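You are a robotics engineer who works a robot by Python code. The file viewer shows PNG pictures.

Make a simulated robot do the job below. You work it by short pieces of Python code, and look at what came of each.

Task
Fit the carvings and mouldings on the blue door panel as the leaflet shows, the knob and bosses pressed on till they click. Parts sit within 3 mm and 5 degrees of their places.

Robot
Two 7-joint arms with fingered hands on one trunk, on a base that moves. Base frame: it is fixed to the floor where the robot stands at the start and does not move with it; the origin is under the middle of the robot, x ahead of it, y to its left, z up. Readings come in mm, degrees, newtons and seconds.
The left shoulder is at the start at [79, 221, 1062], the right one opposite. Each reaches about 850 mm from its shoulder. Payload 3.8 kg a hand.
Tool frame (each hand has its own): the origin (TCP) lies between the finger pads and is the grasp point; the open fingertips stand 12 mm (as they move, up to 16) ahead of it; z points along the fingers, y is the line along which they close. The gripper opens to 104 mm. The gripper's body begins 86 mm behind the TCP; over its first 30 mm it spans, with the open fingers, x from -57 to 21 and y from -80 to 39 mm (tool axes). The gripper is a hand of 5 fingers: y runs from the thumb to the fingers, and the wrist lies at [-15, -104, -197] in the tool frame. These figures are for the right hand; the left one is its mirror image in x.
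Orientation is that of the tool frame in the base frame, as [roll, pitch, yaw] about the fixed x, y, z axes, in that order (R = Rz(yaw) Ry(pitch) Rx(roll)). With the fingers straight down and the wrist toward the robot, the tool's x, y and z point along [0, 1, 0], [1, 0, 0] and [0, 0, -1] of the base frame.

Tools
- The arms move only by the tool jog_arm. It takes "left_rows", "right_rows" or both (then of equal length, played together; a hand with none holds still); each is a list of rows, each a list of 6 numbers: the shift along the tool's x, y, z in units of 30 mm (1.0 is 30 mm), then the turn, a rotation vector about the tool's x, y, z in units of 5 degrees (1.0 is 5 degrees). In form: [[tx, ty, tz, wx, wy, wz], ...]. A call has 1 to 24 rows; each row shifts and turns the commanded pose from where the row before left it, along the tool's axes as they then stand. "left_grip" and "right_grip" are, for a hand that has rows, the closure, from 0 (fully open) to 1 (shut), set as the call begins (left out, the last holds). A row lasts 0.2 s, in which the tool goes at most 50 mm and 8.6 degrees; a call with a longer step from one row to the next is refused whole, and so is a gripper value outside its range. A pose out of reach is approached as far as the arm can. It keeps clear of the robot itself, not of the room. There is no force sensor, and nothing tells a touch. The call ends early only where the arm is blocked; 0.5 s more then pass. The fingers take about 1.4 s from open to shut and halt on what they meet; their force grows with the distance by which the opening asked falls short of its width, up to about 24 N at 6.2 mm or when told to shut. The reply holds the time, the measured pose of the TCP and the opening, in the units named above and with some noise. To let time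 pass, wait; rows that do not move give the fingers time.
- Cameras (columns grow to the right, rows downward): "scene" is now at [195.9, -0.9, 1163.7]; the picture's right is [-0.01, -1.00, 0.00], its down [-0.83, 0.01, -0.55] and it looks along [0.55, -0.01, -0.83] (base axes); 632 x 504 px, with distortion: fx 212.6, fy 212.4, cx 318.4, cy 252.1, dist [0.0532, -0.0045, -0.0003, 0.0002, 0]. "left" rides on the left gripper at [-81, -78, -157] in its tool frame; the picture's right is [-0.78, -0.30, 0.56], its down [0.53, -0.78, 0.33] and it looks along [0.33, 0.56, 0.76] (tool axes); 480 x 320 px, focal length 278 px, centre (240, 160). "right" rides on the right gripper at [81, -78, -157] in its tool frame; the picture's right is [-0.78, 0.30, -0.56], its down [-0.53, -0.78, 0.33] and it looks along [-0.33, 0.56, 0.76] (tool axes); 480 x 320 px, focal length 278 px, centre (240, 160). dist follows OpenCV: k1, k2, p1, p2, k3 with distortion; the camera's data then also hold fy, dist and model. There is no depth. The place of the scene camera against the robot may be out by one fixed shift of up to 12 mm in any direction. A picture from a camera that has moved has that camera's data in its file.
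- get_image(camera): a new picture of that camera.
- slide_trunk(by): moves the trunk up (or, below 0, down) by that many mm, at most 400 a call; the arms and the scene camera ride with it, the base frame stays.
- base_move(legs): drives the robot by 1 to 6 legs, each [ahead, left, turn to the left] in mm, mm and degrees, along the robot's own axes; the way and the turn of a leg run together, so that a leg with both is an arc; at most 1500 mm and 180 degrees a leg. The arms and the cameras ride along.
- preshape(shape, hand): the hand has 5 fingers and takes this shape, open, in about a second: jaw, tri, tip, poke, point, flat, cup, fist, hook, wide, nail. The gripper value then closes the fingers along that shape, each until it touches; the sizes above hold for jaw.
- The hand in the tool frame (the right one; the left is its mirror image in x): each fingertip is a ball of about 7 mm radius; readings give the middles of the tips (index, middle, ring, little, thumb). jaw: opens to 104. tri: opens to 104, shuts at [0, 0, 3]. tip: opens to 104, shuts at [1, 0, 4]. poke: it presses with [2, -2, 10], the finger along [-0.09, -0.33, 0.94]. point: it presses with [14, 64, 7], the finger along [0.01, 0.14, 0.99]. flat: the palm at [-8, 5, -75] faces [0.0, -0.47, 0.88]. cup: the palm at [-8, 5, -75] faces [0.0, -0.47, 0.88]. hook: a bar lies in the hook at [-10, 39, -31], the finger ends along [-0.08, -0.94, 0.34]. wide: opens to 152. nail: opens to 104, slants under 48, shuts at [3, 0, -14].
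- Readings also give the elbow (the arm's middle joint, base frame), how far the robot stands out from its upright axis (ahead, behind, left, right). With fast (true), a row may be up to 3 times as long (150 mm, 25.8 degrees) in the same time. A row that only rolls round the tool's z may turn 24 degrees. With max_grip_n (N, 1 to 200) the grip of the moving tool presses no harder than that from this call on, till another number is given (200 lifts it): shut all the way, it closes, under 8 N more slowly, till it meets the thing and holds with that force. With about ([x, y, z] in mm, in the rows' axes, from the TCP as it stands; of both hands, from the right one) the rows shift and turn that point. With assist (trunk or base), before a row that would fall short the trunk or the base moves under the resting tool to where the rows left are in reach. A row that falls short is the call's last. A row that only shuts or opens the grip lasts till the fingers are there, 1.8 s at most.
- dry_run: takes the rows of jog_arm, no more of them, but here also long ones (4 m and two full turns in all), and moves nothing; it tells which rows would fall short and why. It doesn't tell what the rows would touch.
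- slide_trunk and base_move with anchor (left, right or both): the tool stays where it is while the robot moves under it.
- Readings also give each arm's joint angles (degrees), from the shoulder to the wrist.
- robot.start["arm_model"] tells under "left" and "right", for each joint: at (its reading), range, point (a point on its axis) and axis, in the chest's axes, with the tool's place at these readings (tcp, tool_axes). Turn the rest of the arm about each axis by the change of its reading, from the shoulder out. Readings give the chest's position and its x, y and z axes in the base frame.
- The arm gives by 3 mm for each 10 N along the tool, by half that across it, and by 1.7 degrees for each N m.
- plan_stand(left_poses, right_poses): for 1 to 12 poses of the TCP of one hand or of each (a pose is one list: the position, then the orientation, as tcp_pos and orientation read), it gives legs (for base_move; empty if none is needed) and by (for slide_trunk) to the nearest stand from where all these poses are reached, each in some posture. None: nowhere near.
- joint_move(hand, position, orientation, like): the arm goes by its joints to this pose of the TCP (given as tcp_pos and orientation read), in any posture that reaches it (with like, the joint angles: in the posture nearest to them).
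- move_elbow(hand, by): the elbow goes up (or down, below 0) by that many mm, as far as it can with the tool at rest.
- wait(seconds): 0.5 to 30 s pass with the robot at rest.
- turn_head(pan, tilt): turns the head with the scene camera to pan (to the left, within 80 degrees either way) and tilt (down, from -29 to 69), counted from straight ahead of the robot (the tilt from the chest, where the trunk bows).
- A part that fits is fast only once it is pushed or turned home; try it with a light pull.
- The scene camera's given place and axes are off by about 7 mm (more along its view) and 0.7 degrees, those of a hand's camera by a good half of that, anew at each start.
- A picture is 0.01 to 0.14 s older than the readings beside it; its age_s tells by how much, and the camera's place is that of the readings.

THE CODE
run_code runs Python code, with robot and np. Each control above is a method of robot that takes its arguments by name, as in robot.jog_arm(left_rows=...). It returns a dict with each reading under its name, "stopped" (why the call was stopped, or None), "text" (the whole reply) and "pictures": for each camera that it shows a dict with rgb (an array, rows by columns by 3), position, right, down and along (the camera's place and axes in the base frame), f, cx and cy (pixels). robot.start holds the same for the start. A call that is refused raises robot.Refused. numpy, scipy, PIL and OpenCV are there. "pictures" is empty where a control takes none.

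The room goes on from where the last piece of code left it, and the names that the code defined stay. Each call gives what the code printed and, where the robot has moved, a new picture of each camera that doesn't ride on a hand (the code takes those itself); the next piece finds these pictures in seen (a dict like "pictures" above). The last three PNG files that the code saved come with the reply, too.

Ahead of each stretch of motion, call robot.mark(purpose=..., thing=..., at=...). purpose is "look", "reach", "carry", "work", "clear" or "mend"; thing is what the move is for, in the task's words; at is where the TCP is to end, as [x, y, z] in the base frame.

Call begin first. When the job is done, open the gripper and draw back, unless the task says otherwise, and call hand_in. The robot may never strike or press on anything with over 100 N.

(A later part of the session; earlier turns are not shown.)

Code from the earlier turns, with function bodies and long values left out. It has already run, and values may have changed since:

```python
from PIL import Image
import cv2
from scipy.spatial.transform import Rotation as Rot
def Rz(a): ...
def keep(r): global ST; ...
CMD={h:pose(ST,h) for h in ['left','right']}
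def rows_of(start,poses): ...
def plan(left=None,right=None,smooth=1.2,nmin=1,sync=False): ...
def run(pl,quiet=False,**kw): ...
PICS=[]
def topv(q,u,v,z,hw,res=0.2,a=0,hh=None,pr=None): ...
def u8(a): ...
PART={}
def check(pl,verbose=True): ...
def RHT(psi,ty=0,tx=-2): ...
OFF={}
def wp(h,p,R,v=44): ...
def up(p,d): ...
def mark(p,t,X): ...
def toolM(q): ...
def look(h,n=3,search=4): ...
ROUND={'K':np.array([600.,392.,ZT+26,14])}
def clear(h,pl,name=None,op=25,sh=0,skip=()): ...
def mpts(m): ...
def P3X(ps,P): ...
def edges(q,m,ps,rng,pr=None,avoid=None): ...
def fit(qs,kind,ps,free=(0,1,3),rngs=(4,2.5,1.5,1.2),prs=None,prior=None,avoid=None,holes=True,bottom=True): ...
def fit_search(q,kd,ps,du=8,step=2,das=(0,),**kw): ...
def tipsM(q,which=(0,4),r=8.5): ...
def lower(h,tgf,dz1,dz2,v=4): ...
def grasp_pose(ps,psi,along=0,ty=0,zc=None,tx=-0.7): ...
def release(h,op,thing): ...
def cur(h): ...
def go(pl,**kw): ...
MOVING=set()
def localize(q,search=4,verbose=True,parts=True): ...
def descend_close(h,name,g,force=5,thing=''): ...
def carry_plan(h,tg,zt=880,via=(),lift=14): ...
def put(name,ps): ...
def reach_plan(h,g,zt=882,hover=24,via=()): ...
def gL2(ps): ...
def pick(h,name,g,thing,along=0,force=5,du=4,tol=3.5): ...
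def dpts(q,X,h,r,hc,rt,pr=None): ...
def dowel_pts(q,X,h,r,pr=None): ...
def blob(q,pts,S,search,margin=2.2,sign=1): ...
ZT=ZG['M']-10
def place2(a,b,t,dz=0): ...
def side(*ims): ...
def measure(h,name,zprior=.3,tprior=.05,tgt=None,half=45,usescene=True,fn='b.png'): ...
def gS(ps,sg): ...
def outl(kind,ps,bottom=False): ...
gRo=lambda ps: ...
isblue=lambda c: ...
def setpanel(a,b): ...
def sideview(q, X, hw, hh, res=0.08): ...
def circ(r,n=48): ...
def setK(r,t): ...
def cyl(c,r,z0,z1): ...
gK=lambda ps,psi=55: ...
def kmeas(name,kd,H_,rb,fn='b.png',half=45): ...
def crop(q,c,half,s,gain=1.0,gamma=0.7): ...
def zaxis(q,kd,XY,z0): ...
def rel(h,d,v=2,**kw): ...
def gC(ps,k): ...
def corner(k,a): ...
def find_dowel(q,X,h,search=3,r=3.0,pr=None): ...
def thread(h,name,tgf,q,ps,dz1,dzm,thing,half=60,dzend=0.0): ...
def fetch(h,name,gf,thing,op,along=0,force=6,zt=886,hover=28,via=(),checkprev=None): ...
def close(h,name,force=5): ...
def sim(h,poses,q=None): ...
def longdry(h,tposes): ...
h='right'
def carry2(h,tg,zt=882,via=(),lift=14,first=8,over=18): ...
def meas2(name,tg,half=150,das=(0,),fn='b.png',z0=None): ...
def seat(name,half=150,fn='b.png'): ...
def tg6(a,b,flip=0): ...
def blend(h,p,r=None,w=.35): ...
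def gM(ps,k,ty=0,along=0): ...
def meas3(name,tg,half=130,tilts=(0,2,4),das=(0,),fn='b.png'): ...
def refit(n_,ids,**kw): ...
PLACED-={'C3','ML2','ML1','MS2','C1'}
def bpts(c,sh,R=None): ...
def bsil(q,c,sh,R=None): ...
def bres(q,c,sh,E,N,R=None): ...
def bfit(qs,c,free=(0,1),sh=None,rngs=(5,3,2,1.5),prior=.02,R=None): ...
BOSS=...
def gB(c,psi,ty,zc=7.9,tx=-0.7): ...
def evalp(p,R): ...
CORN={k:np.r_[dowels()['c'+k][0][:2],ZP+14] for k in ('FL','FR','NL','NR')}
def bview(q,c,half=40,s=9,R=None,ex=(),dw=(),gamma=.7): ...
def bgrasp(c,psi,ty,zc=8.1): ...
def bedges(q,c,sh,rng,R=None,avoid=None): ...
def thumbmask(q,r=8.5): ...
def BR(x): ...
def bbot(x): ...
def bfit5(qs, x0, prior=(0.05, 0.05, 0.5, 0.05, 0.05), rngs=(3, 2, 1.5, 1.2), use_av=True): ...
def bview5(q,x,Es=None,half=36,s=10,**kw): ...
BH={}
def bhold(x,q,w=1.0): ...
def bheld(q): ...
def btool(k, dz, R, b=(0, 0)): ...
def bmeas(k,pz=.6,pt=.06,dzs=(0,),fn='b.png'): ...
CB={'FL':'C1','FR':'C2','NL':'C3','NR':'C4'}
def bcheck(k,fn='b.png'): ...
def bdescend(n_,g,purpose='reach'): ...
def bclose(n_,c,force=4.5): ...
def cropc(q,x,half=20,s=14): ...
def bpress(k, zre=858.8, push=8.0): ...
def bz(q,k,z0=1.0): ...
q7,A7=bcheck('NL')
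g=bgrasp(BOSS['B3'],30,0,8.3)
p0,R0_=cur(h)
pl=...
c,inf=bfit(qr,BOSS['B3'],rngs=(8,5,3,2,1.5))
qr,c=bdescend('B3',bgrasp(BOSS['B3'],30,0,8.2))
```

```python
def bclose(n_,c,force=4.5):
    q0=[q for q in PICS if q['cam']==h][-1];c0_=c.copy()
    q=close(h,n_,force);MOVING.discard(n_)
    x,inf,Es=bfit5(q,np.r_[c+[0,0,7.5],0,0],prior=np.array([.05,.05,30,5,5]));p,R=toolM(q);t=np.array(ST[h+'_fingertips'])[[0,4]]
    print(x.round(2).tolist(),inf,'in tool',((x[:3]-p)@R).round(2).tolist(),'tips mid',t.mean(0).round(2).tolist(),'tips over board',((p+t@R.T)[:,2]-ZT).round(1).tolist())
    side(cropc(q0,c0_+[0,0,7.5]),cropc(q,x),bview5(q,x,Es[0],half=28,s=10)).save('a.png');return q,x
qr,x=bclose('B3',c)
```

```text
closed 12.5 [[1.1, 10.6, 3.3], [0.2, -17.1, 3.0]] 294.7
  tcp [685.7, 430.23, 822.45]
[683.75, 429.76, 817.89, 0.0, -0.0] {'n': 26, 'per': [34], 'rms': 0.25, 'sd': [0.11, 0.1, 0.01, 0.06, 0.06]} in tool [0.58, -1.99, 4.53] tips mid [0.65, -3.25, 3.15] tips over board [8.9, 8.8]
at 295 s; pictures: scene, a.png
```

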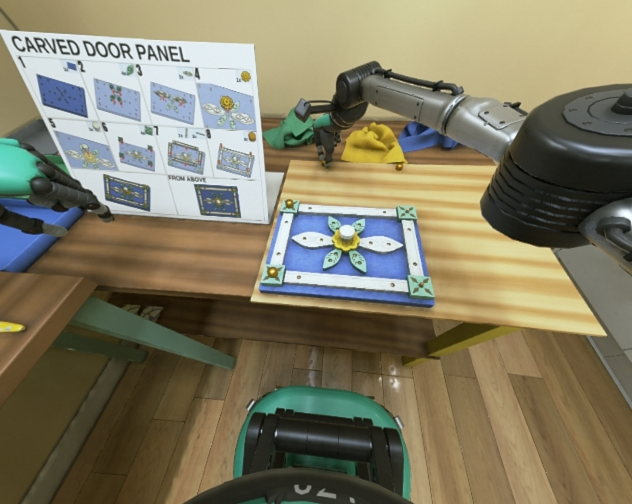

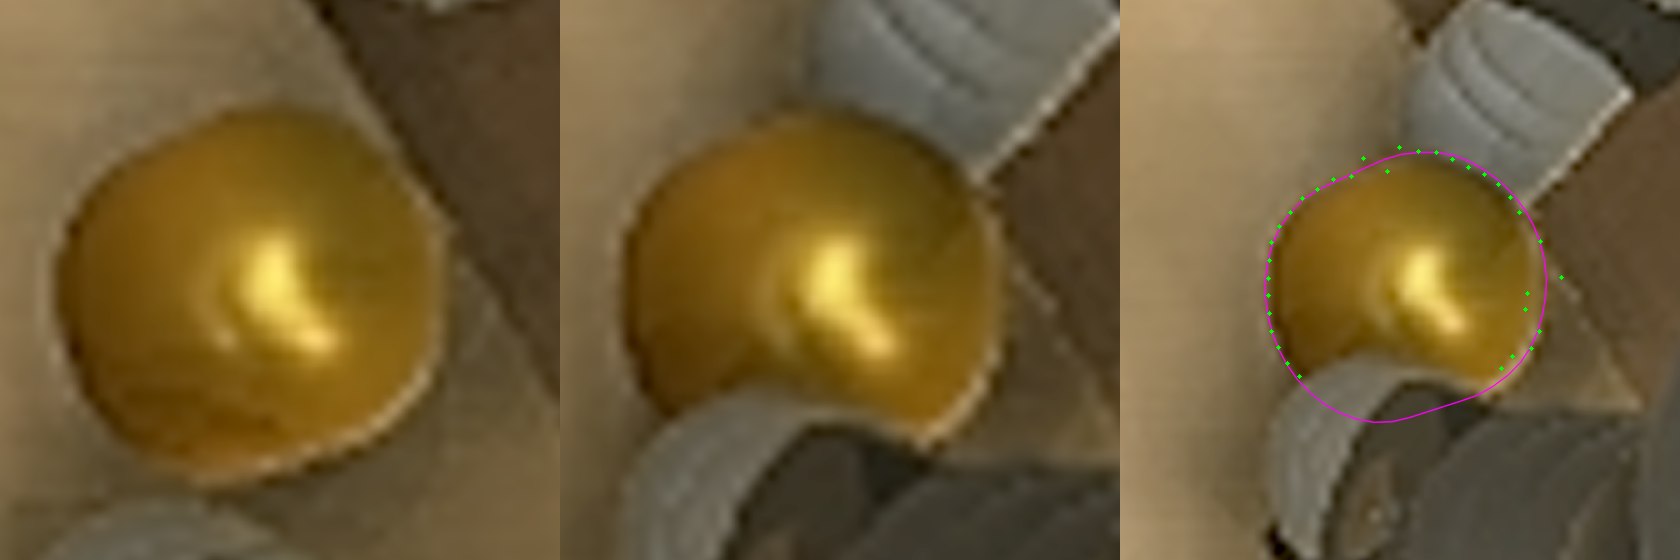

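```python
bhold(x,qr,0.0);BH['a']=np.array([0.7,-2.3,4.15]);del ROUND['B3']
PLACED-={'C2','C4'}
OFF[h]=(np.array([1.7,2.1,0.2]),Rot.from_rotvec(np.radians([0,-.1,.2])).as_matrix());p0,Rb0=cur(h);Rb=Rz(20)@Rb0
t=btool('FR',12.5,Rb);print(t[0])
pl=plan(right=[wp(h,up(p0,12),Rb0,10),wp(h,np.r_[p0[:2]+[-14,-12],850],Rb0,22),wp(h,[540,295,872],Rz(14)@Rb0,36),wp(h,np.r_[t[0][:2]+[6,5],878],Rb,36),wp(h,t[0],Rb,7)]);check(pl);clear(h,pl,op=14,sh=-2.5)
mark('carry','boss',btool('FR',0,Rb)[0]);go(pl)
def bmeas(k,fn='b.png'):
    q=look(h);s=look('scene');pr=bheld(q);pr[3:]=0
    x,inf,Es=bfit5(q,pr,prior=np.array([.05,.05,30,5,5]));p,R=toolM(q);t=np.array(ST[h+'_fingertips'])[[0,4]]
    print('tips',t.tolist(),'mid',(p+R@t.mean(0)).round(2).tolist(),ST[h+'_opening']);print('pred',pr.round(2).tolist());print('meas',x.round(2).tolist(),inf);print('bottom - seat',(bbot(x)-CORN[k]).round(2).tolist())
    side(bview5(q,x,Es[0],half=45,s=8,dw=['c'+k],ex=outl('C',PART[CB[k]])),bview5(s,x,None,half=18,s=20,dw=['c'+k])).save(fn);return q,s,x
qr,qs,x=bmeas('FR')
```

```text
[483.6 241.6 866.6]
right rows 13 leaflet [55, 56, 68, 98, 133, 168, 186, 208, 227, 247, 255, 258, 258] ik err 0 margin 23 [ 88.  62. -72. 111.  86. -59.  -2.]
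hands apart [316, 316, 319, 326, 339, 356, 375, 398, 423, 449, 458, 460, 460]
right clear panel:150 panel:150 panel:141 panel:121 panel:99 panel:78 panel:58 panel:42 C2:24 cFR:16 cFR:14 cFR:10 cFR:9
right rows 13 t 297.8 at [483.1 241.  866.9] err [1.16, 1.48, 0.52] [0.15, -0.11, -0.15] open 9.2 q [ 118   62 -106  111   96  -46   -1] elb [ 188.  -79. 1092.]
loc 258 right dowels 0 rms 0.00 [1.46, 0.48, -0.4, -0.12, 0.05, -0.04] L1:30/0.31 L2:77/0.21 L3:92/0.13 L4:18/0.29 S1:140/0.23 S2:33/0.47 MS2:140/0.22 ML1:181/0.18 C2:59/0.28 R:72/0.19
  tcp [483.93, 241.21, 867.29] off [1.99, 1.71, 0.92] [0.2, -0.06, -0.02]
loc 259 scene dowels 0 rms 0.00 [0.53, -0.45, -0.21, 0.02, 0.08, -0.07] L1:86/0.13 L2:66/0.11 L3:62/0.10 L4:78/0.12 S1:137/0.10 S2:138/0.22 MS2:182/0.12 ML1:216/0.15 ML2:216/0.14 C1:81/0.20 C2:76/0.15 C3:93/0.16 C4:108/0.14 R:62/0.14
tips [[0.7, 11.8, 5.4], [-0.4, -15.8, 2.9]] mid [482.56, 239.84, 863.11] 9.2
pred [481.94, 239.97, 863.1, 0.0, 0.0]
meas [481.93, 239.89, 863.1, -0.0, -0.0] {'n': 24, 'per': [26], 'rms': 0.25, 'sd': [0.11, 0.12, 0.01, 0.06, 0.06]}
bottom - seat [0.28, -0.47, 13.21]
at 298 s; pictures: scene, b.png
```

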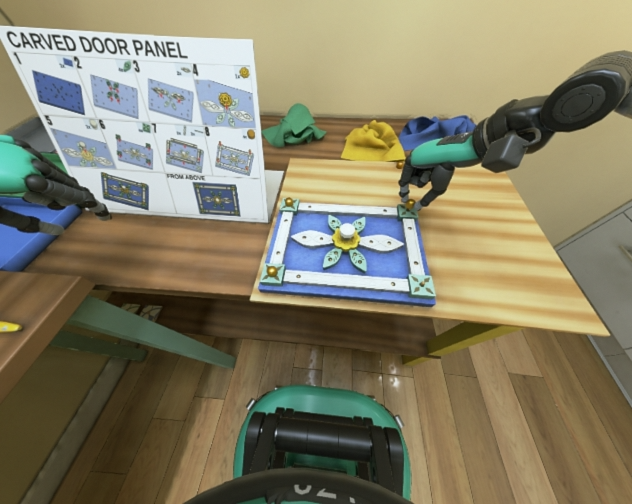

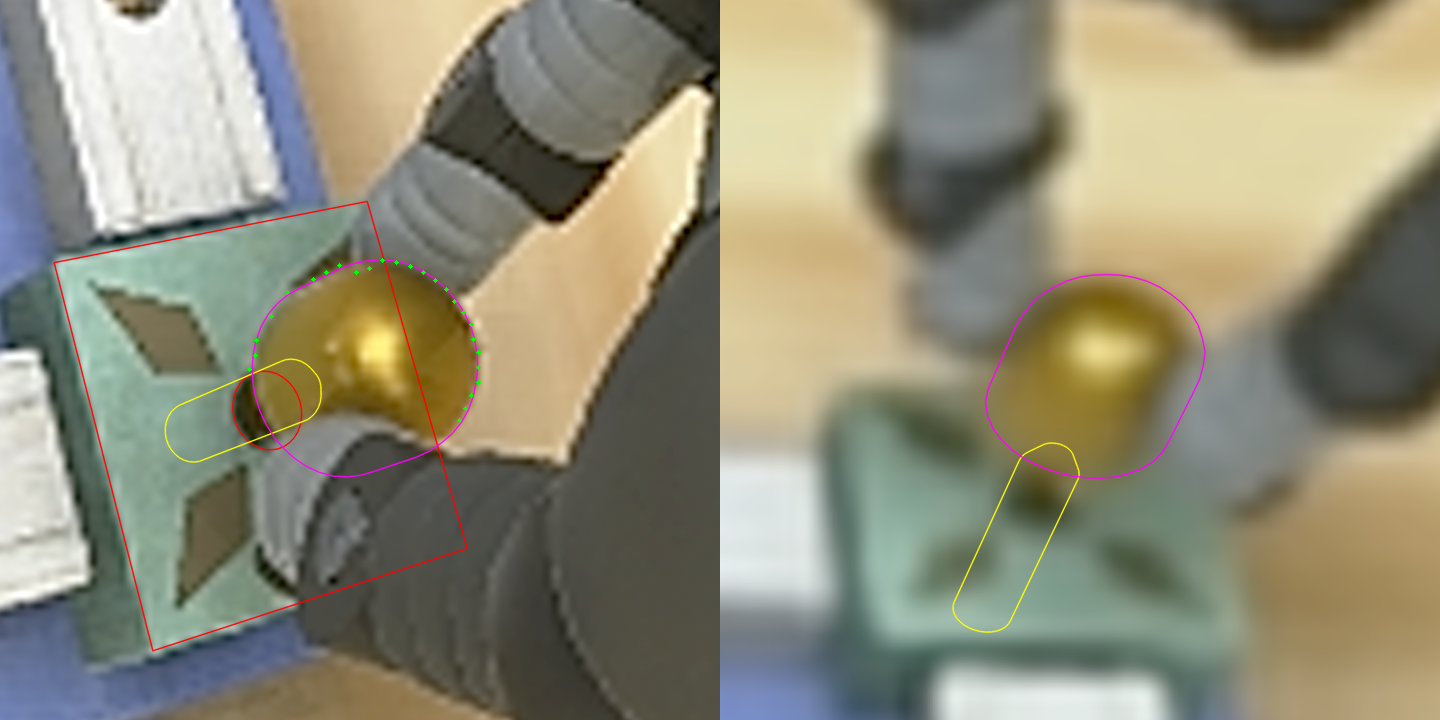

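```python
bhold(x,qr,0.0)
blend(h,[1.7,1.9,0.3],[0,-.1,.1],w=.3)
Rb=cur(h)[1]
t1=btool('FR',10.5,Rb,(0,-.15));t2=btool('FR',2.6,Rb,(0,-.15))
run(plan(right=[wp(h,*t1,1.5),wp(h,*t2,2.5)],smooth=0.6))
qr,qs,x=bmeas('FR')
```

```text
right rows 6 t 299.2 at [483.1 243.6 855.3] err [1.34, 3.86, -0.65] [0.15, -0.11, -0.15] open 9.1 q [ 117   61 -106  111   95  -45   -1] elb [ 189.  -75. 1087.]
loc 260 right dowels 0 rms 0.00 [0.91, -0.09, 0.74, -0.06, 0.03, -0.11] L1:28/0.31 L2:76/0.19 L3:92/0.15 L4:18/0.33 S1:139/0.24 S2:17/0.32 MS2:140/0.25 ML1:163/0.16 C2:48/0.27 R:71/0.19
  tcp [483.55, 241.4, 856.9] off [1.81, 1.63, 0.96] [0.12, -0.05, -0.06]
loc 261 scene dowels 0 rms 0.00 [0.24, -0.38, -0.28, 0.03, 0.11, -0.07] L1:84/0.12 L2:65/0.12 L3:63/0.11 L4:79/0.12 S1:136/0.11 S2:138/0.24 MS2:183/0.13 ML1:216/0.15 ML2:216/0.13 C1:80/0.19 C2:56/0.18 C3:91/0.13 C4:108/0.12 R:62/0.13
tips [[0.7, 11.8, 5.4], [0.8, -15.7, 2.6]] mid [481.75, 240.45, 852.87] 9.1
pred [481.55, 240.08, 852.72, 0.0, 0.0]
meas [481.52, 240.15, 852.72, 0.0, 0.0] {'n': 26, 'per': [31], 'rms': 0.25, 'sd': [0.1, 0.09, 0.01, 0.06, 0.06]}
bottom - seat [-0.12, -0.21, 2.83]
at 299 s; pictures: scene, b.png
```

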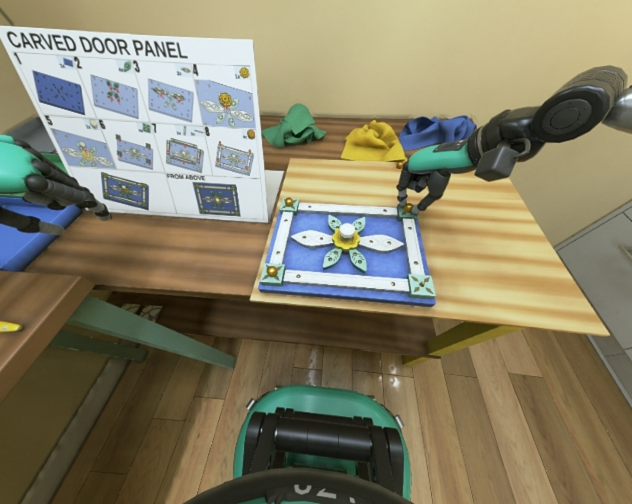

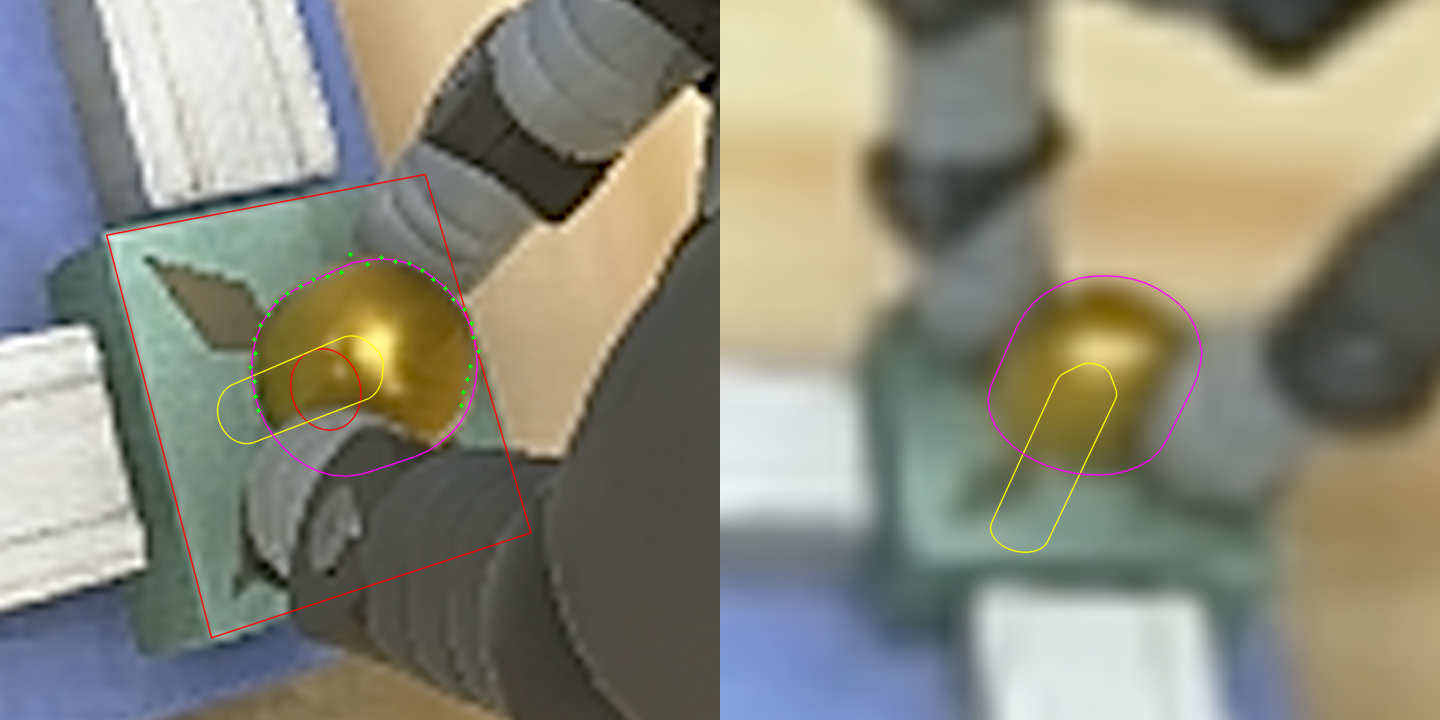

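```python
qq=bpress('FR',zre=859.0,push=8.2)
```

```text
loc 262 right dowels 0 rms 0.00 [0.94, -0.05, 0.77, -0.07, 0.03, -0.09] L1:28/0.34 L2:76/0.19 L3:91/0.15 L4:17/0.23 S1:139/0.21 S2:15/0.49 MS2:139/0.30 ML1:164/0.15 C2:52/0.32 R:72/0.19
  tcp [483.69, 241.46, 856.9] off [1.95, 1.69, 0.96] [0.12, -0.07, -0.08]
  boss - seat [0.0, 0.0, 2.52] 29 0.34 tips over block [10.7, 11.8] [[0.0, 18.3, 4.1], [0.6, -18.8, 2.4]] 22.9
pinch 11.9 302.8
loc 263 right dowels 0 rms 0.00 [1.53, -0.15, -0.82, -0.04, 0.1, -0.09] L1:32/0.25 L2:75/0.18 L3:93/0.15 L4:21/0.27 S1:140/0.25 S2:18/0.45 MS2:142/0.23 ML1:167/0.17 C2:51/0.28 R:70/0.19
  tcp [482.65, 240.65, 860.28] off [0.91, 0.88, 1.86] [0.1, -0.02, -0.06]
  boss - seat [0.0, 0.0, 2.29] 22 0.31 tips over block [14.6, 15.2] [[1.0, 12.4, 3.5], [-0.6, -14.2, 2.5]] 11.9
right rows 5 t 304.3 at [482.6 241.8 854.1] err [0.83, 2.07, 3.88] [0.3, -0.24, -0.25] open 10.9 q [ 117   62 -106  111   94  -45   -1] elb [ 191.  -78. 1088.]
loc 264 right dowels 0 rms 0.00 [0.41, 0.11, -0.43, -0.12, 0.06, -0.11] L1:30/0.28 L2:75/0.18 L3:92/0.16 L4:18/0.31 S1:139/0.26 MS2:142/0.28 ML1:161/0.21 C2:50/0.39 R:72/0.24
  tcp [482.63, 240.69, 856.2] off [0.89, 0.92, 5.98] [0.13, -0.24, -0.12]
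  boss - seat [0.0, 0.0, 0.89] 22 0.34 tips over block [9.9, 10.3] [[1.1, 12.0, 4.1], [-0.1, -15.5, 3.2]] 10.9
at 304 s; pictures: scene, b.png
```

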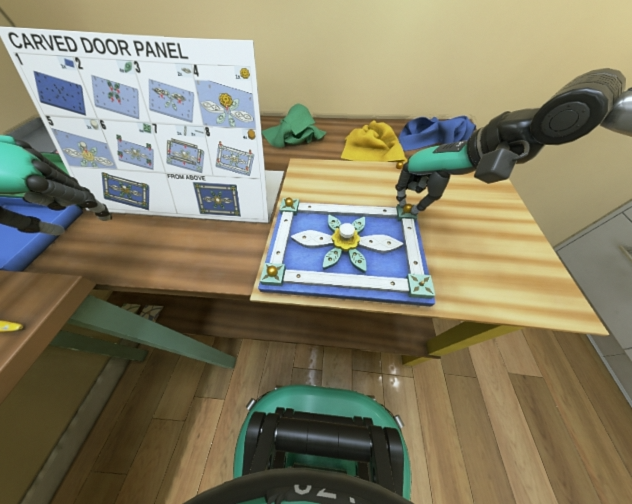

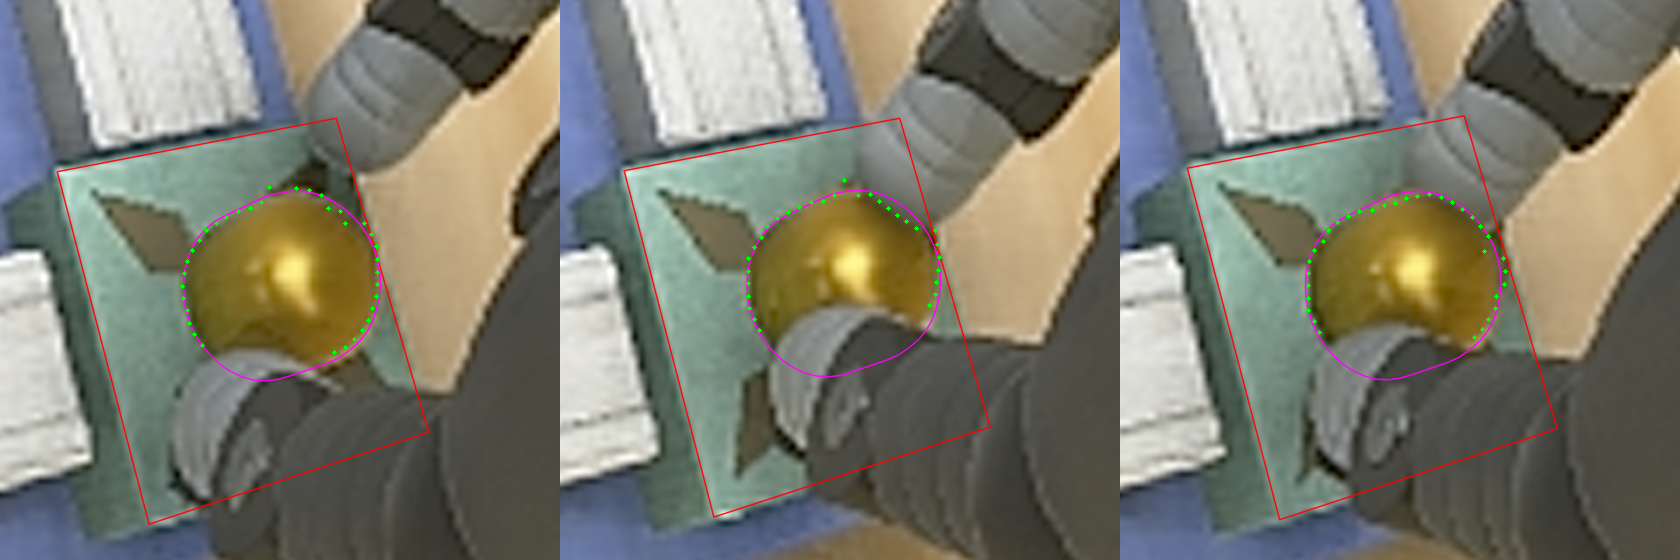

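```python
rel(h,[0,0,7.3],v=2.6)
q6,A6=bcheck('FR');Image.fromarray(A6).save('b.png')
```

```text
right rows 4 t 305.4 at [482.2 240.8 857.4] err [0.49, 0.98, -0.12] [0.21, -0.03, -0.05] open 9.2 q [ 117   62 -106  111   95  -46   -1] elb [ 188.  -76. 1089.]
loc 265 right dowels 0 rms 0.00 [1.94, 0.45, -0.71, -0.15, 0.12, -0.02] L1:30/0.26 L2:75/0.19 L3:93/0.20 L4:20/0.32 S1:140/0.26 S2:18/0.41 MS2:142/0.27 ML1:163/0.17 C2:51/0.40 R:70/0.20
  tcp [482.75, 240.67, 859.1] off [1.01, 0.9, 1.58] [0.05, -0.02, -0.14]
  boss - seat [0.0, 0.0, 0.97] 21 0.31 tips over block [12.8, 12.4] [[1.1, 12.0, 4.1], [0.1, -14.9, 4.1]] 9.2
at 305 s; pictures: scene, b.png
```

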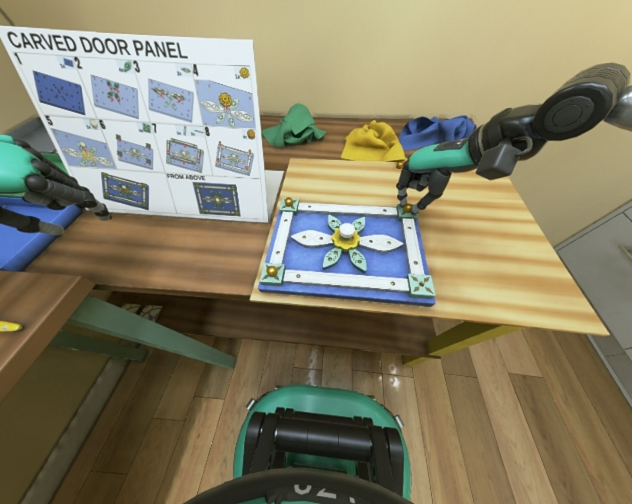

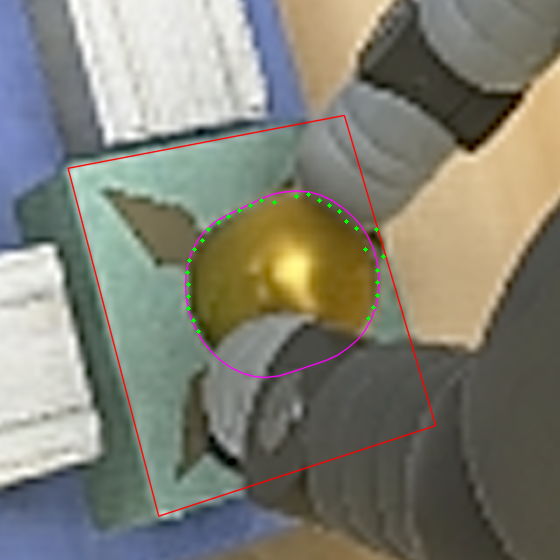

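```python
ROUND['bFR']=np.r_[CORN['FR'][:2],CORN['FR'][2]+14.6,9]
release(h,32,'boss')
q7,A7=bcheck('FR')
ims=[]
for i in (112,39,73):
    A=topv(PICS[i],678.2,226.2,ZT,60,res=0.25);A=u8(A*255 if A.max()<=2 else A)
    for psi,col in ((45,(255,0,0)),(20,(0,0,255)),(0,(0,160,0))):
        for r_ in (24,-24):
            du,dv=r_*np.cos(np.radians(psi)),r_*np.sin(np.radians(psi));cv2.circle(A,(int((60-dv)*4),int((60-du)*4)),30,col,1)
    ims.append(A)
side(*ims).save('a.png');Image.fromarray(A7).save('b.png')
```

```text
open 32.5 307.1
loc 266 right dowels 0 rms 0.00 [1.97, 1.45, -0.93, -0.15, 0.12, -0.02] L1:30/0.28 L2:75/0.16 L3:92/0.15 L4:18/0.29 S1:140/0.22 MS2:141/0.27 ML1:164/0.27 C2:70/0.38 R:70/0.22
  tcp [483.12, 240.98, 858.48] off [1.38, 1.21, 0.96] [0.09, -0.04, -0.12]
  boss - seat [0.0, 0.0, 0.88] 37 0.31 tips over block [12.6, 12.8] [[0.6, 24.4, 3.9], [-0.1, -24.2, 2.9]] 32.5
at 307 s; pictures: scene, a.png, b.png
```

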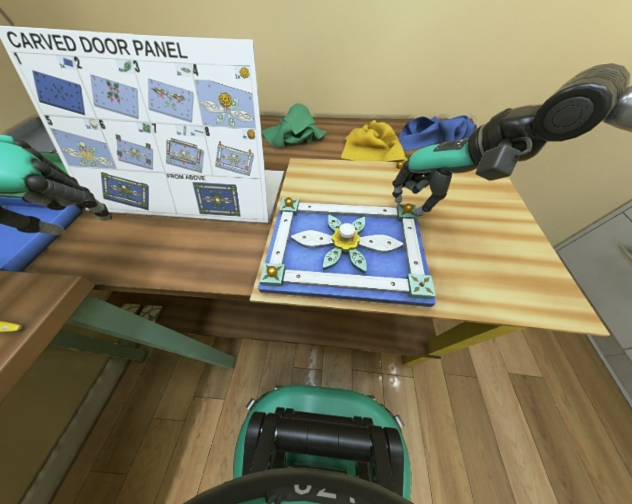

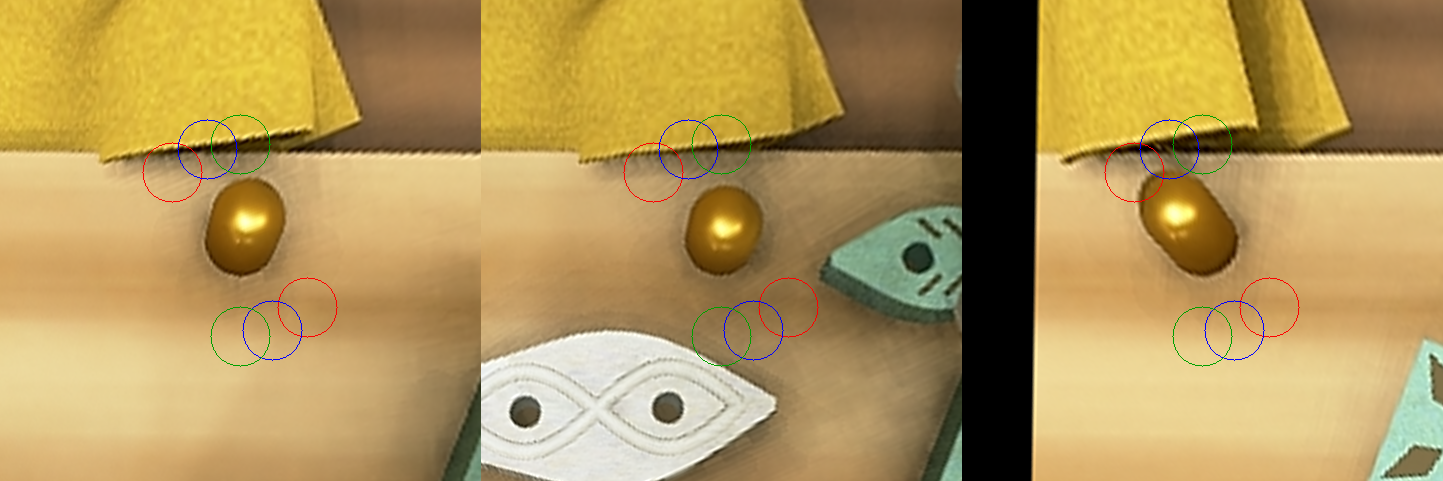

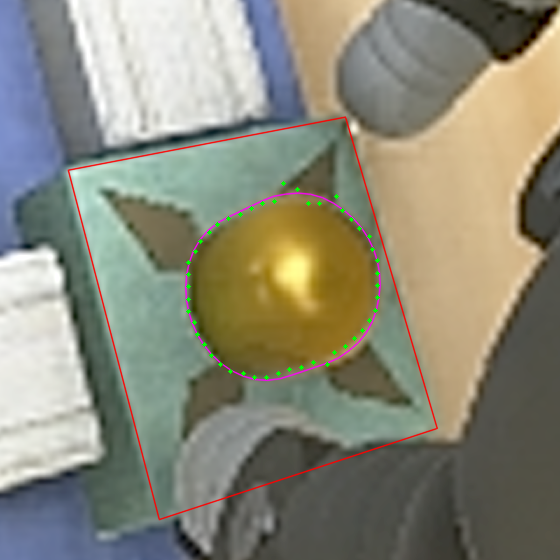

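```python
for psi,ty in ((60,0),(65,-4),(70,-7),(75,-10)):
    r=evalp(*gB(BOSS['B4'],psi,ty));print(psi,ty,np.round(r[:3]),r[3].round(),'|',[(p2,)+tuple(np.round(evalp(*gB(CORN['NR']+[0,0,10],p2,ty))[1:3]).tolist()) for p2 in (90,100,110,120)])
OFF[h]=(np.array([1.4,1.8,1.0]),Rot.from_rotvec(np.radians([0.0,-.1,.1])).as_matrix())
g=bgrasp(BOSS['B4'],68,-6,8.3);p0,R0_=cur(h)
pl=plan(right=[wp(h,up(p0,12),R0_,14),wp(h,p0+[14,-1,22],R0_,30),wp(h,[658,227,866],g[1]),wp(h,up(g[0],25),g[1],22)])
check(pl);clear(h,pl,op=30)
e=gB(CORN['NR'],105,-6)
longdry(h,[(up(g[0],25),g[1]),g,(up(g[0],40),g[1]),(up(e[0],30),e[1]),e])
```

```text
60 0 [308.   0.  29.] [ 93.  19. -64.  31.  96. -69. -56.] | [(90, 0.0, 11.0), (100, 0.0, 14.0), (110, 0.0, 18.0), (120, 0.0, 21.0)]
65 -4 [302.   0.  33.] [ 92.  21. -65.  35.  96. -68. -60.] | [(90, 0.0, 8.0), (100, 0.0, 11.0), (110, 0.0, 15.0), (120, 0.0, 19.0)]
70 -7 [299.   0.  34.] [ 92.  21. -64.  36.  96. -69. -66.] | [(90, 0.0, 5.0), (100, 0.0, 9.0), (110, 0.0, 13.0), (120, 0.0, 17.0)]
75 -10 [296.   0.  35.] [ 91.  22. -64.  37.  97. -69. -71.] | [(90, 0.0, 3.0), (100, 0.0, 7.0), (110, 0.0, 11.0), (120, 0.0, 15.0)]
right rows 8 leaflet [258, 259, 262, 270, 276, 286, 293, 295] ik err 0 margin 32 [ 96.  22. -69.  37. 100. -69. -62.]
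hands apart [460, 464, 476, 493, 513, 533, 539, 541]
right clear bFR:4 bFR:4 bFR:12 C2:36 B4:55 B4:32 B4:19 B4:15
every row is in reach
    ([100, 57, -87, 100, 95, -53, -13], 0, 44, [212, -61, 1050])
    ([93, 44, -75, 78, 97, -60, -33], 0, 55, [254, -15, 1024])
    ([93, 26, -66, 46, 97, -68, -56], 0, 44, [298, 63, 1018])
    ([93, 23, -61, 40, 93, -72, -60], 0, 38, [303, 78, 1021])
    ([87, 36, -59, 67, 94, -74, -53], 0, 41, [271, 15, 1001])
    ([82, 47, -58, 87, 99, -75, -50], 0, 40, [234, -30, 995])
    ([79, 56, -57, 103, 103, -74, -50], 0, 41, [198, -63, 997])
    ([75, 65, -54, 117, 108, -74, -52], 0, 27, [162, -88, 1004])
    ([69, 73, -50, 130, 113, -73, -54], 0, 14, [126, -106, 1015])
    ([63, 75, -49, 132, 110, -70, -57], 0, 12, [115, -109, 1011])
at 307 s; pictures: scene
```

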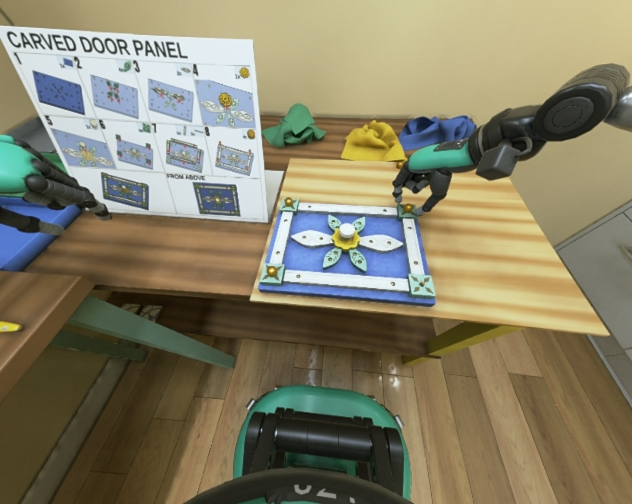

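```python
mark('reach','boss',g[0]);go(pl)
qr=look(h);qs=look('scene')
c,inf=bfit(qr,BOSS['B4'],rngs=(8,5,3,2,1.5));print(c,inf,BOSS['B4'])
side(bview(qr,c),cv2.resize(qr['rgb'],None,fx=2.25,fy=2.25)).save('a.png')
```

```text
right rows 8 t 309.2 at [678.3 227.9 846.5] err [1.28, 2.52, 0.2] [0.04, -0.01, 0.3] open 32.5 q [102  22 -90  35 120 -64 -65] elb [ 309.   88. 1056.]
loc: nothing seen
  tcp [678.14, 228.08, 846.4] off [1.15, 2.73, 0.09] [0.07, -0.06, 0.26]
loc 268 scene dowels 0 rms 0.00 [0.52, -0.28, -0.27, 0.03, 0.1, -0.01] L1:85/0.14 L2:68/0.10 L3:63/0.09 L4:81/0.12 S1:138/0.12 S2:138/0.18 MS2:183/0.13 ML1:214/0.17 ML2:216/0.14 C1:78/0.23 C2:77/0.13 C3:92/0.15 C4:108/0.17 R:62/0.15
[677.3 226.5 810.4] {'n': 37, 'per': [48], 'rms': 0.29, 'sd': [0.12, 0.09]} [678.2 226.2 810.4]
at 309 s; pictures: scene, a.png
```

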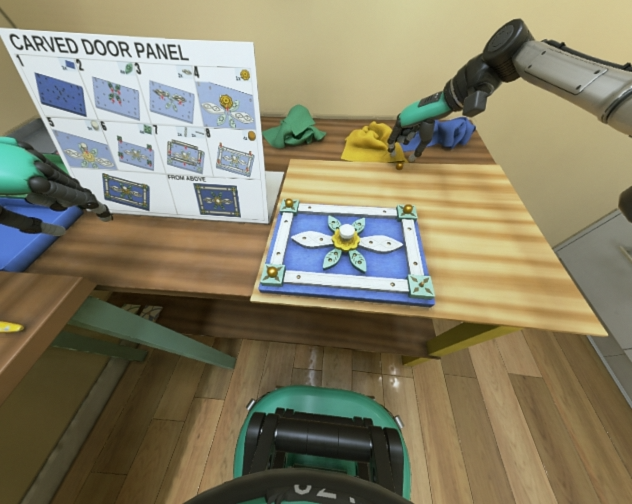

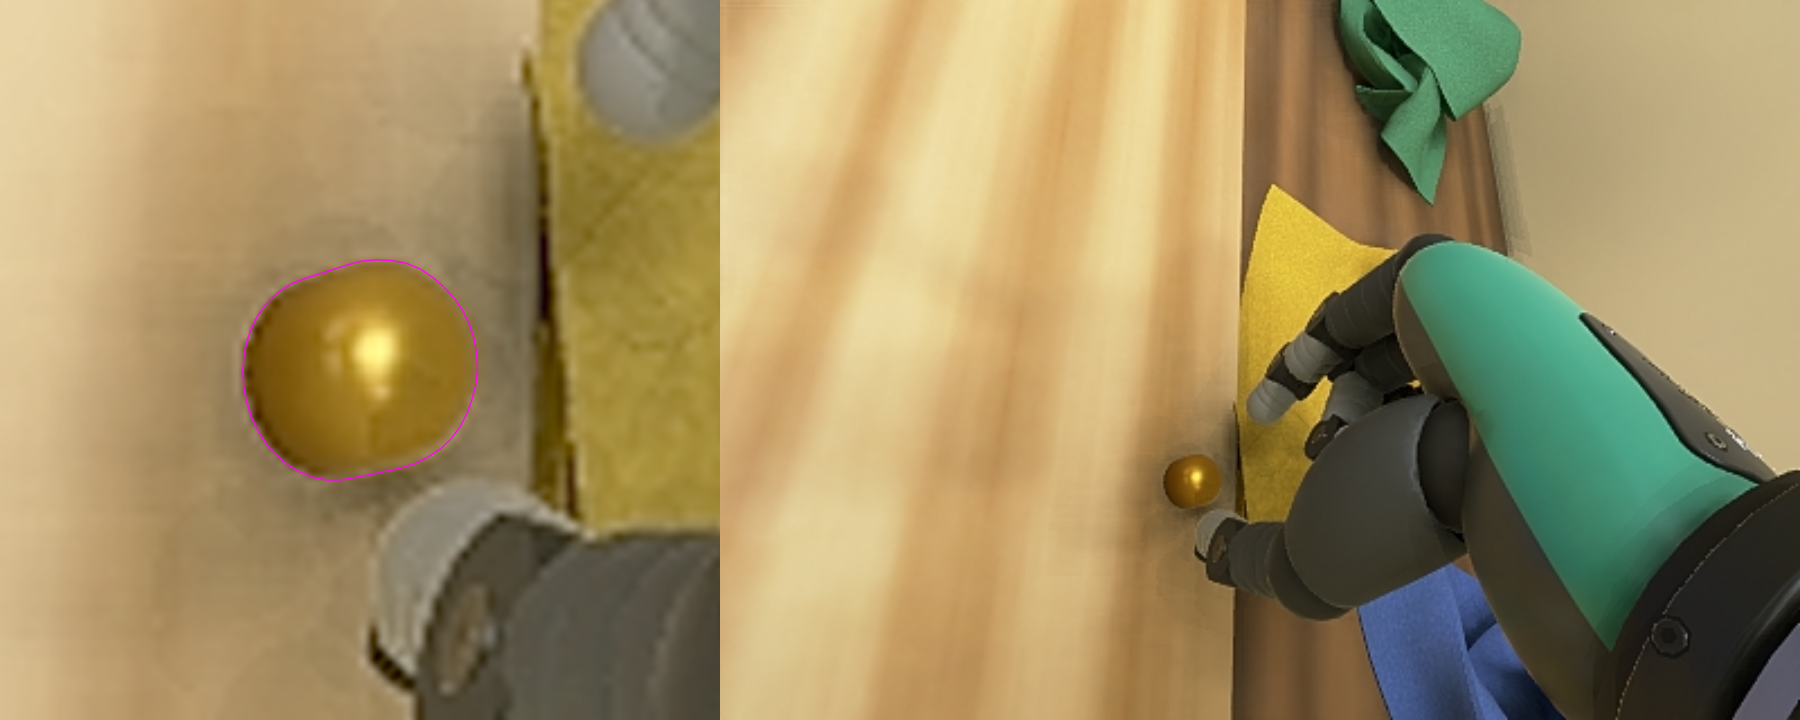

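```python
BOSS['B4']=c.copy()
def bgrasp(c,psi,ty,zc=8.1):
    p,R=gB(c,psi,ty,zc);return p+R@np.array([-0.4,1.9,0]),R
OFF[h]=(np.r_[OFF[h][0][:2],0.6],OFF[h][1])
qr,c=bdescend('B4',bgrasp(BOSS['B4'],68,-6,8.2))
```

```text
right clear B4:10 B4:6 B4:5 B4:5
right rows 4 t 310.3 at [679.  228.5 823. ] err [2.1, 2.99, 1.36] [0.07, -0.06, 0.26] open 32.5 q [100  21 -89  33 119 -62 -67] elb [ 306.   93. 1043.]
loc: nothing seen
  tcp [678.8, 228.8, 821.5] off [1.89, 3.33, -0.14] [0.07, 0.01, 0.32]
[675.62, 226.06, 810.39] {'n': 30, 'per': [47], 'rms': 0.22, 'sd': [0.11, 0.08]} axis at 8 mm in tool [2.23, -3.76, 2.84] tip heights [7.45, 7.94] [[0.6, 24.4, 3.9], [-0.1, -24.2, 2.9]]
at 310 s; pictures: scene, a.png
```

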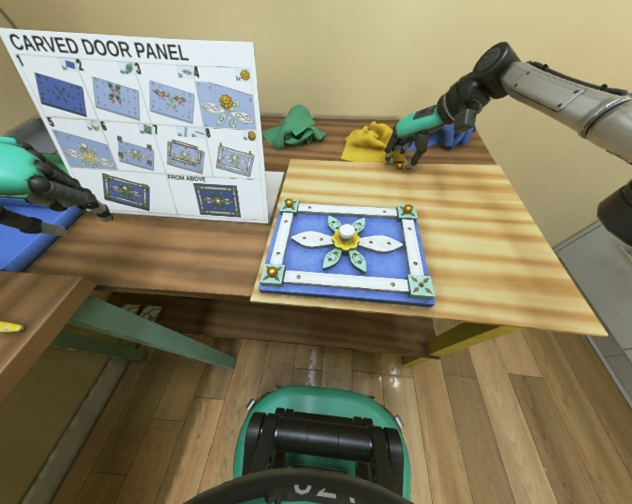

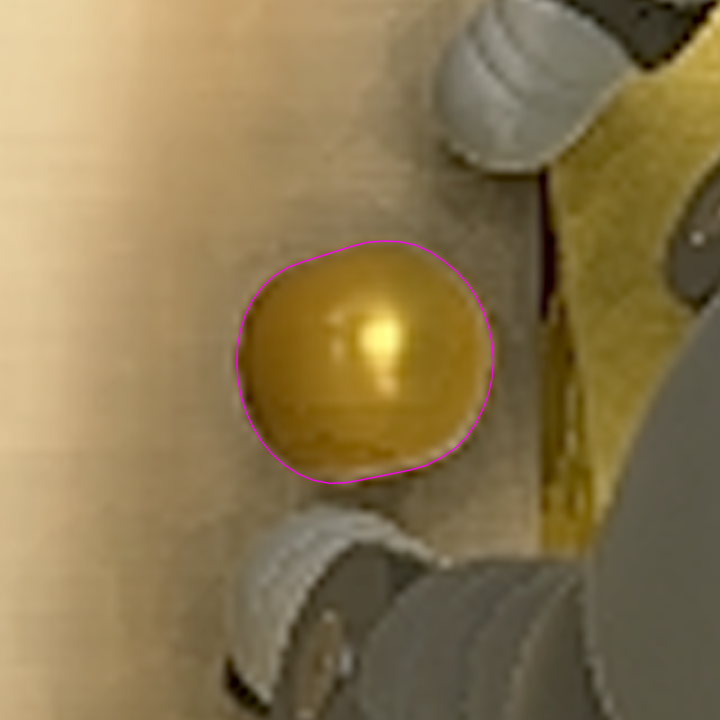

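```python
p,R=cur(h);d=R@np.array([1.2,-0.7,0]);d[2]=-0.1
rel(h,d,v=2)
q0=look(h);c,inf=bfit(q0,c);p,R=toolM(q0);t=np.array(ST[h+'_fingertips'])[[0,4]]
a=(c+[0,0,8]-p)@R;print(c.round(2).tolist(),a.round(2).tolist(),((p+t@R.T)[:,2]-ZT).round(2).tolist())
ray=np.array([-81,78,161.])/161;print('at z=3.8',(a+ray*(3.8-a[2])).round(2))
assert abs((a+ray*(3.8-a[2]))[0]-0.5)<1.1
qr,x=bclose('B4',c)
```

```text
right rows 2 t 311.1 at [677.9 227.6 822.7] err [2.39, 2.37, 1.16] [-0.02, -0.02, 0.25] open 32.5 q [100  22 -89  34 119 -62 -66] elb [ 308.   87. 1040.]
loc: nothing seen
  tcp [676.01, 227.54, 821.48] off [0.47, 2.27, -0.05] [-0.04, 0.03, 0.3]
[674.42, 226.03, 810.39] [1.23, -2.03, 2.96] [7.39, 7.98]
at z=3.8 [ 0.8 -1.6  3.8]
closed 13.1 [[0.8, 12.3, 4.4], [0.0, -15.8, 3.1]] 312.4
  tcp [675.9, 227.9, 821.59]
[674.23, 225.8, 817.89, -0.0, -0.0] {'n': 31, 'per': [33], 'rms': 0.22, 'sd': [0.08, 0.1, 0.01, 0.06, 0.06]} in tool [1.15, -2.62, 3.57] tips mid [0.4, -1.75, 3.75] tips over board [6.9, 8.0]
at 312 s; pictures: scene, a.png
```

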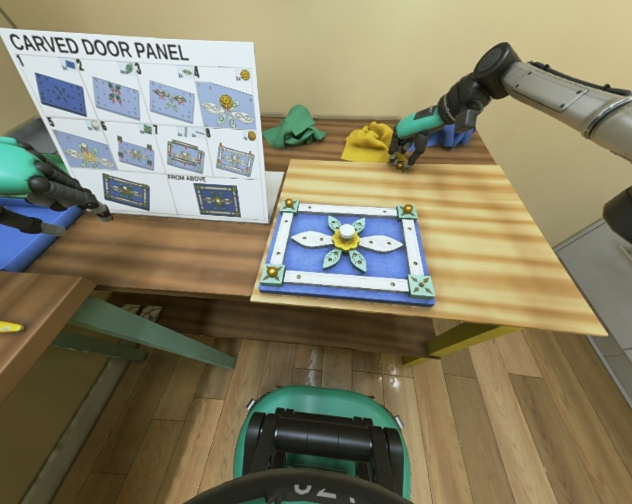

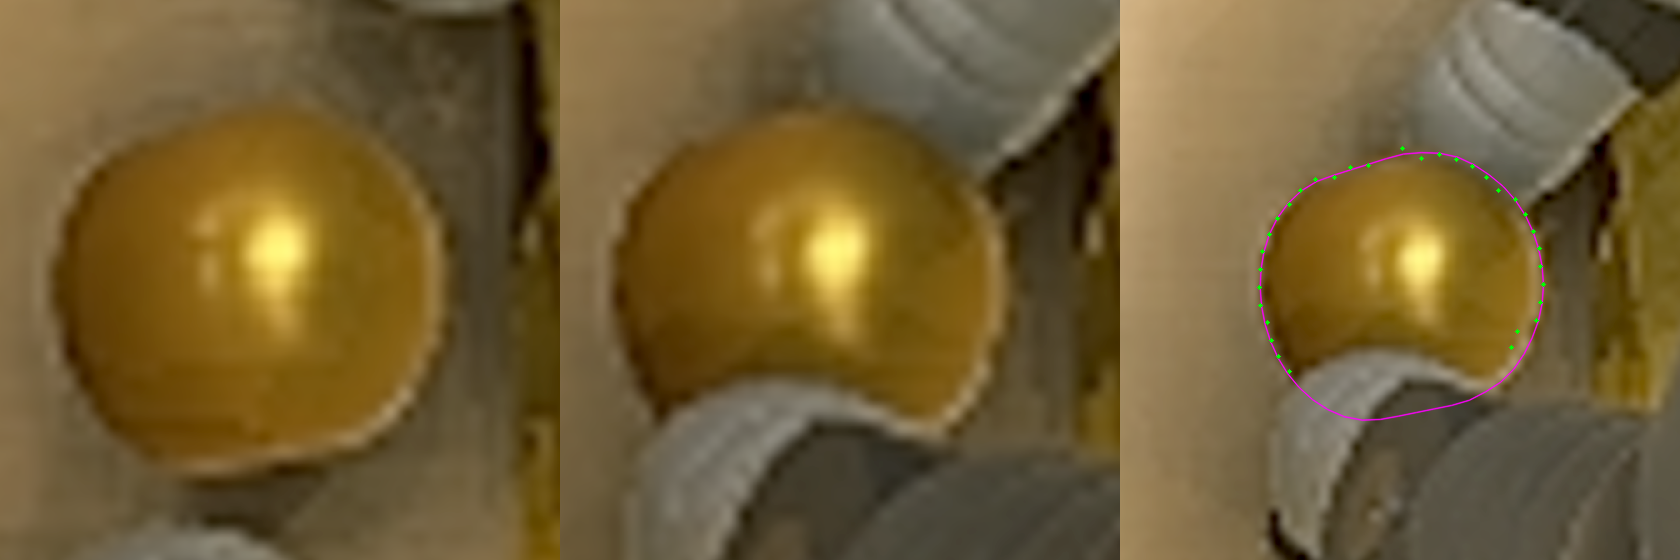

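```python
bhold(x,qr,0.0);BH['a']=np.array([0.75,-2.25,4.3]);del ROUND['B4']
OFF[h]=(np.array([1.3,2.0,-0.2]),Rot.from_rotvec(np.radians([0.1,-.1,.1])).as_matrix());p0,Rb0=cur(h);Rb=Rz(37)@Rb0
t=btool('NR',12.5,Rb);print(t[0])
pl=plan(right=[wp(h,up(p0,12),Rb0,10),wp(h,np.r_[p0[:2]+[-16,-2],850],Rb0,22),wp(h,[500,208,882],Rz(18)@Rb0,38),wp(h,np.r_[t[0][:2]+[8,-1],880],Rb,38),wp(h,t[0],Rb,7)]);check(pl);clear(h,pl,op=14,sh=-2.5)
mark('carry','boss',btool('NR',0,Rb)[0]);go(pl)
qr,qs,x=bmeas('NR')
```

```text
[311.4 243.6 866.8]
right rows 15 leaflet [298, 296, 290, 286, 282, 279, 281, 280, 280, 285, 293, 303, 304, 304, 304] ik err 0 margin 12 [ 70.  75. -54. 132. 112. -70. -56.]
hands apart [539, 538, 536, 524, 511, 498, 486, 471, 456, 443, 435, 430, 430, 430, 429]
right clear panel:151 panel:151 panel:137 panel:108 panel:77 C2:48 bFR:25 bFR:14 bFR:18 MS2:31 MS2:31 cNR:21 cNR:16 cNR:11 cNR:9
right rows 15 t 315.7 at [311.9 244.3 866.5] err [1.86, 2.67, -0.47] [-0.17, -0.04, 0.24] open 10.2 q [104  77 -90 132 118 -63 -59] elb [ 122. -112. 1061.]
loc 272 right dowels 0 rms 0.00 [0.42, 1.22, -1.14, 0.0, 0.09, 0.02] S1:18/0.15 MS2:101/0.07 ML1:52/0.20 ML2:150/0.16 C3:79/0.21 C4:64/0.43
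  tcp [311.82, 242.88, 866.99] off [1.76, 1.27, 0.02] [-0.08, -0.11, 0.18]
loc 273 scene dowels 0 rms 0.00 [0.64, -0.39, -0.14, 0.02, 0.09, -0.04] L1:87/0.18 L2:65/0.09 L3:63/0.11 L4:82/0.12 S1:138/0.13 S2:138/0.19 MS2:99/0.12 ML1:216/0.17 ML2:216/0.16 C1:79/0.23 C2:79/0.09 C3:91/0.13 C4:67/0.27 R:62/0.18
tips [[0.8, 12.3, 4.4], [0.0, -15.8, 3.1]] mid [312.26, 241.23, 863.2] 10.2
pred [312.1, 240.68, 862.62, 0.0, 0.0]
meas [312.1, 240.58, 862.62, -0.0, -0.0] {'n': 29, 'per': [32], 'rms': 0.2, 'sd': [0.09, 0.09, 0.01, 0.06, 0.06]}
bottom - seat [0.45, -0.87, 12.72]
at 316 s; pictures: scene, b.png
```

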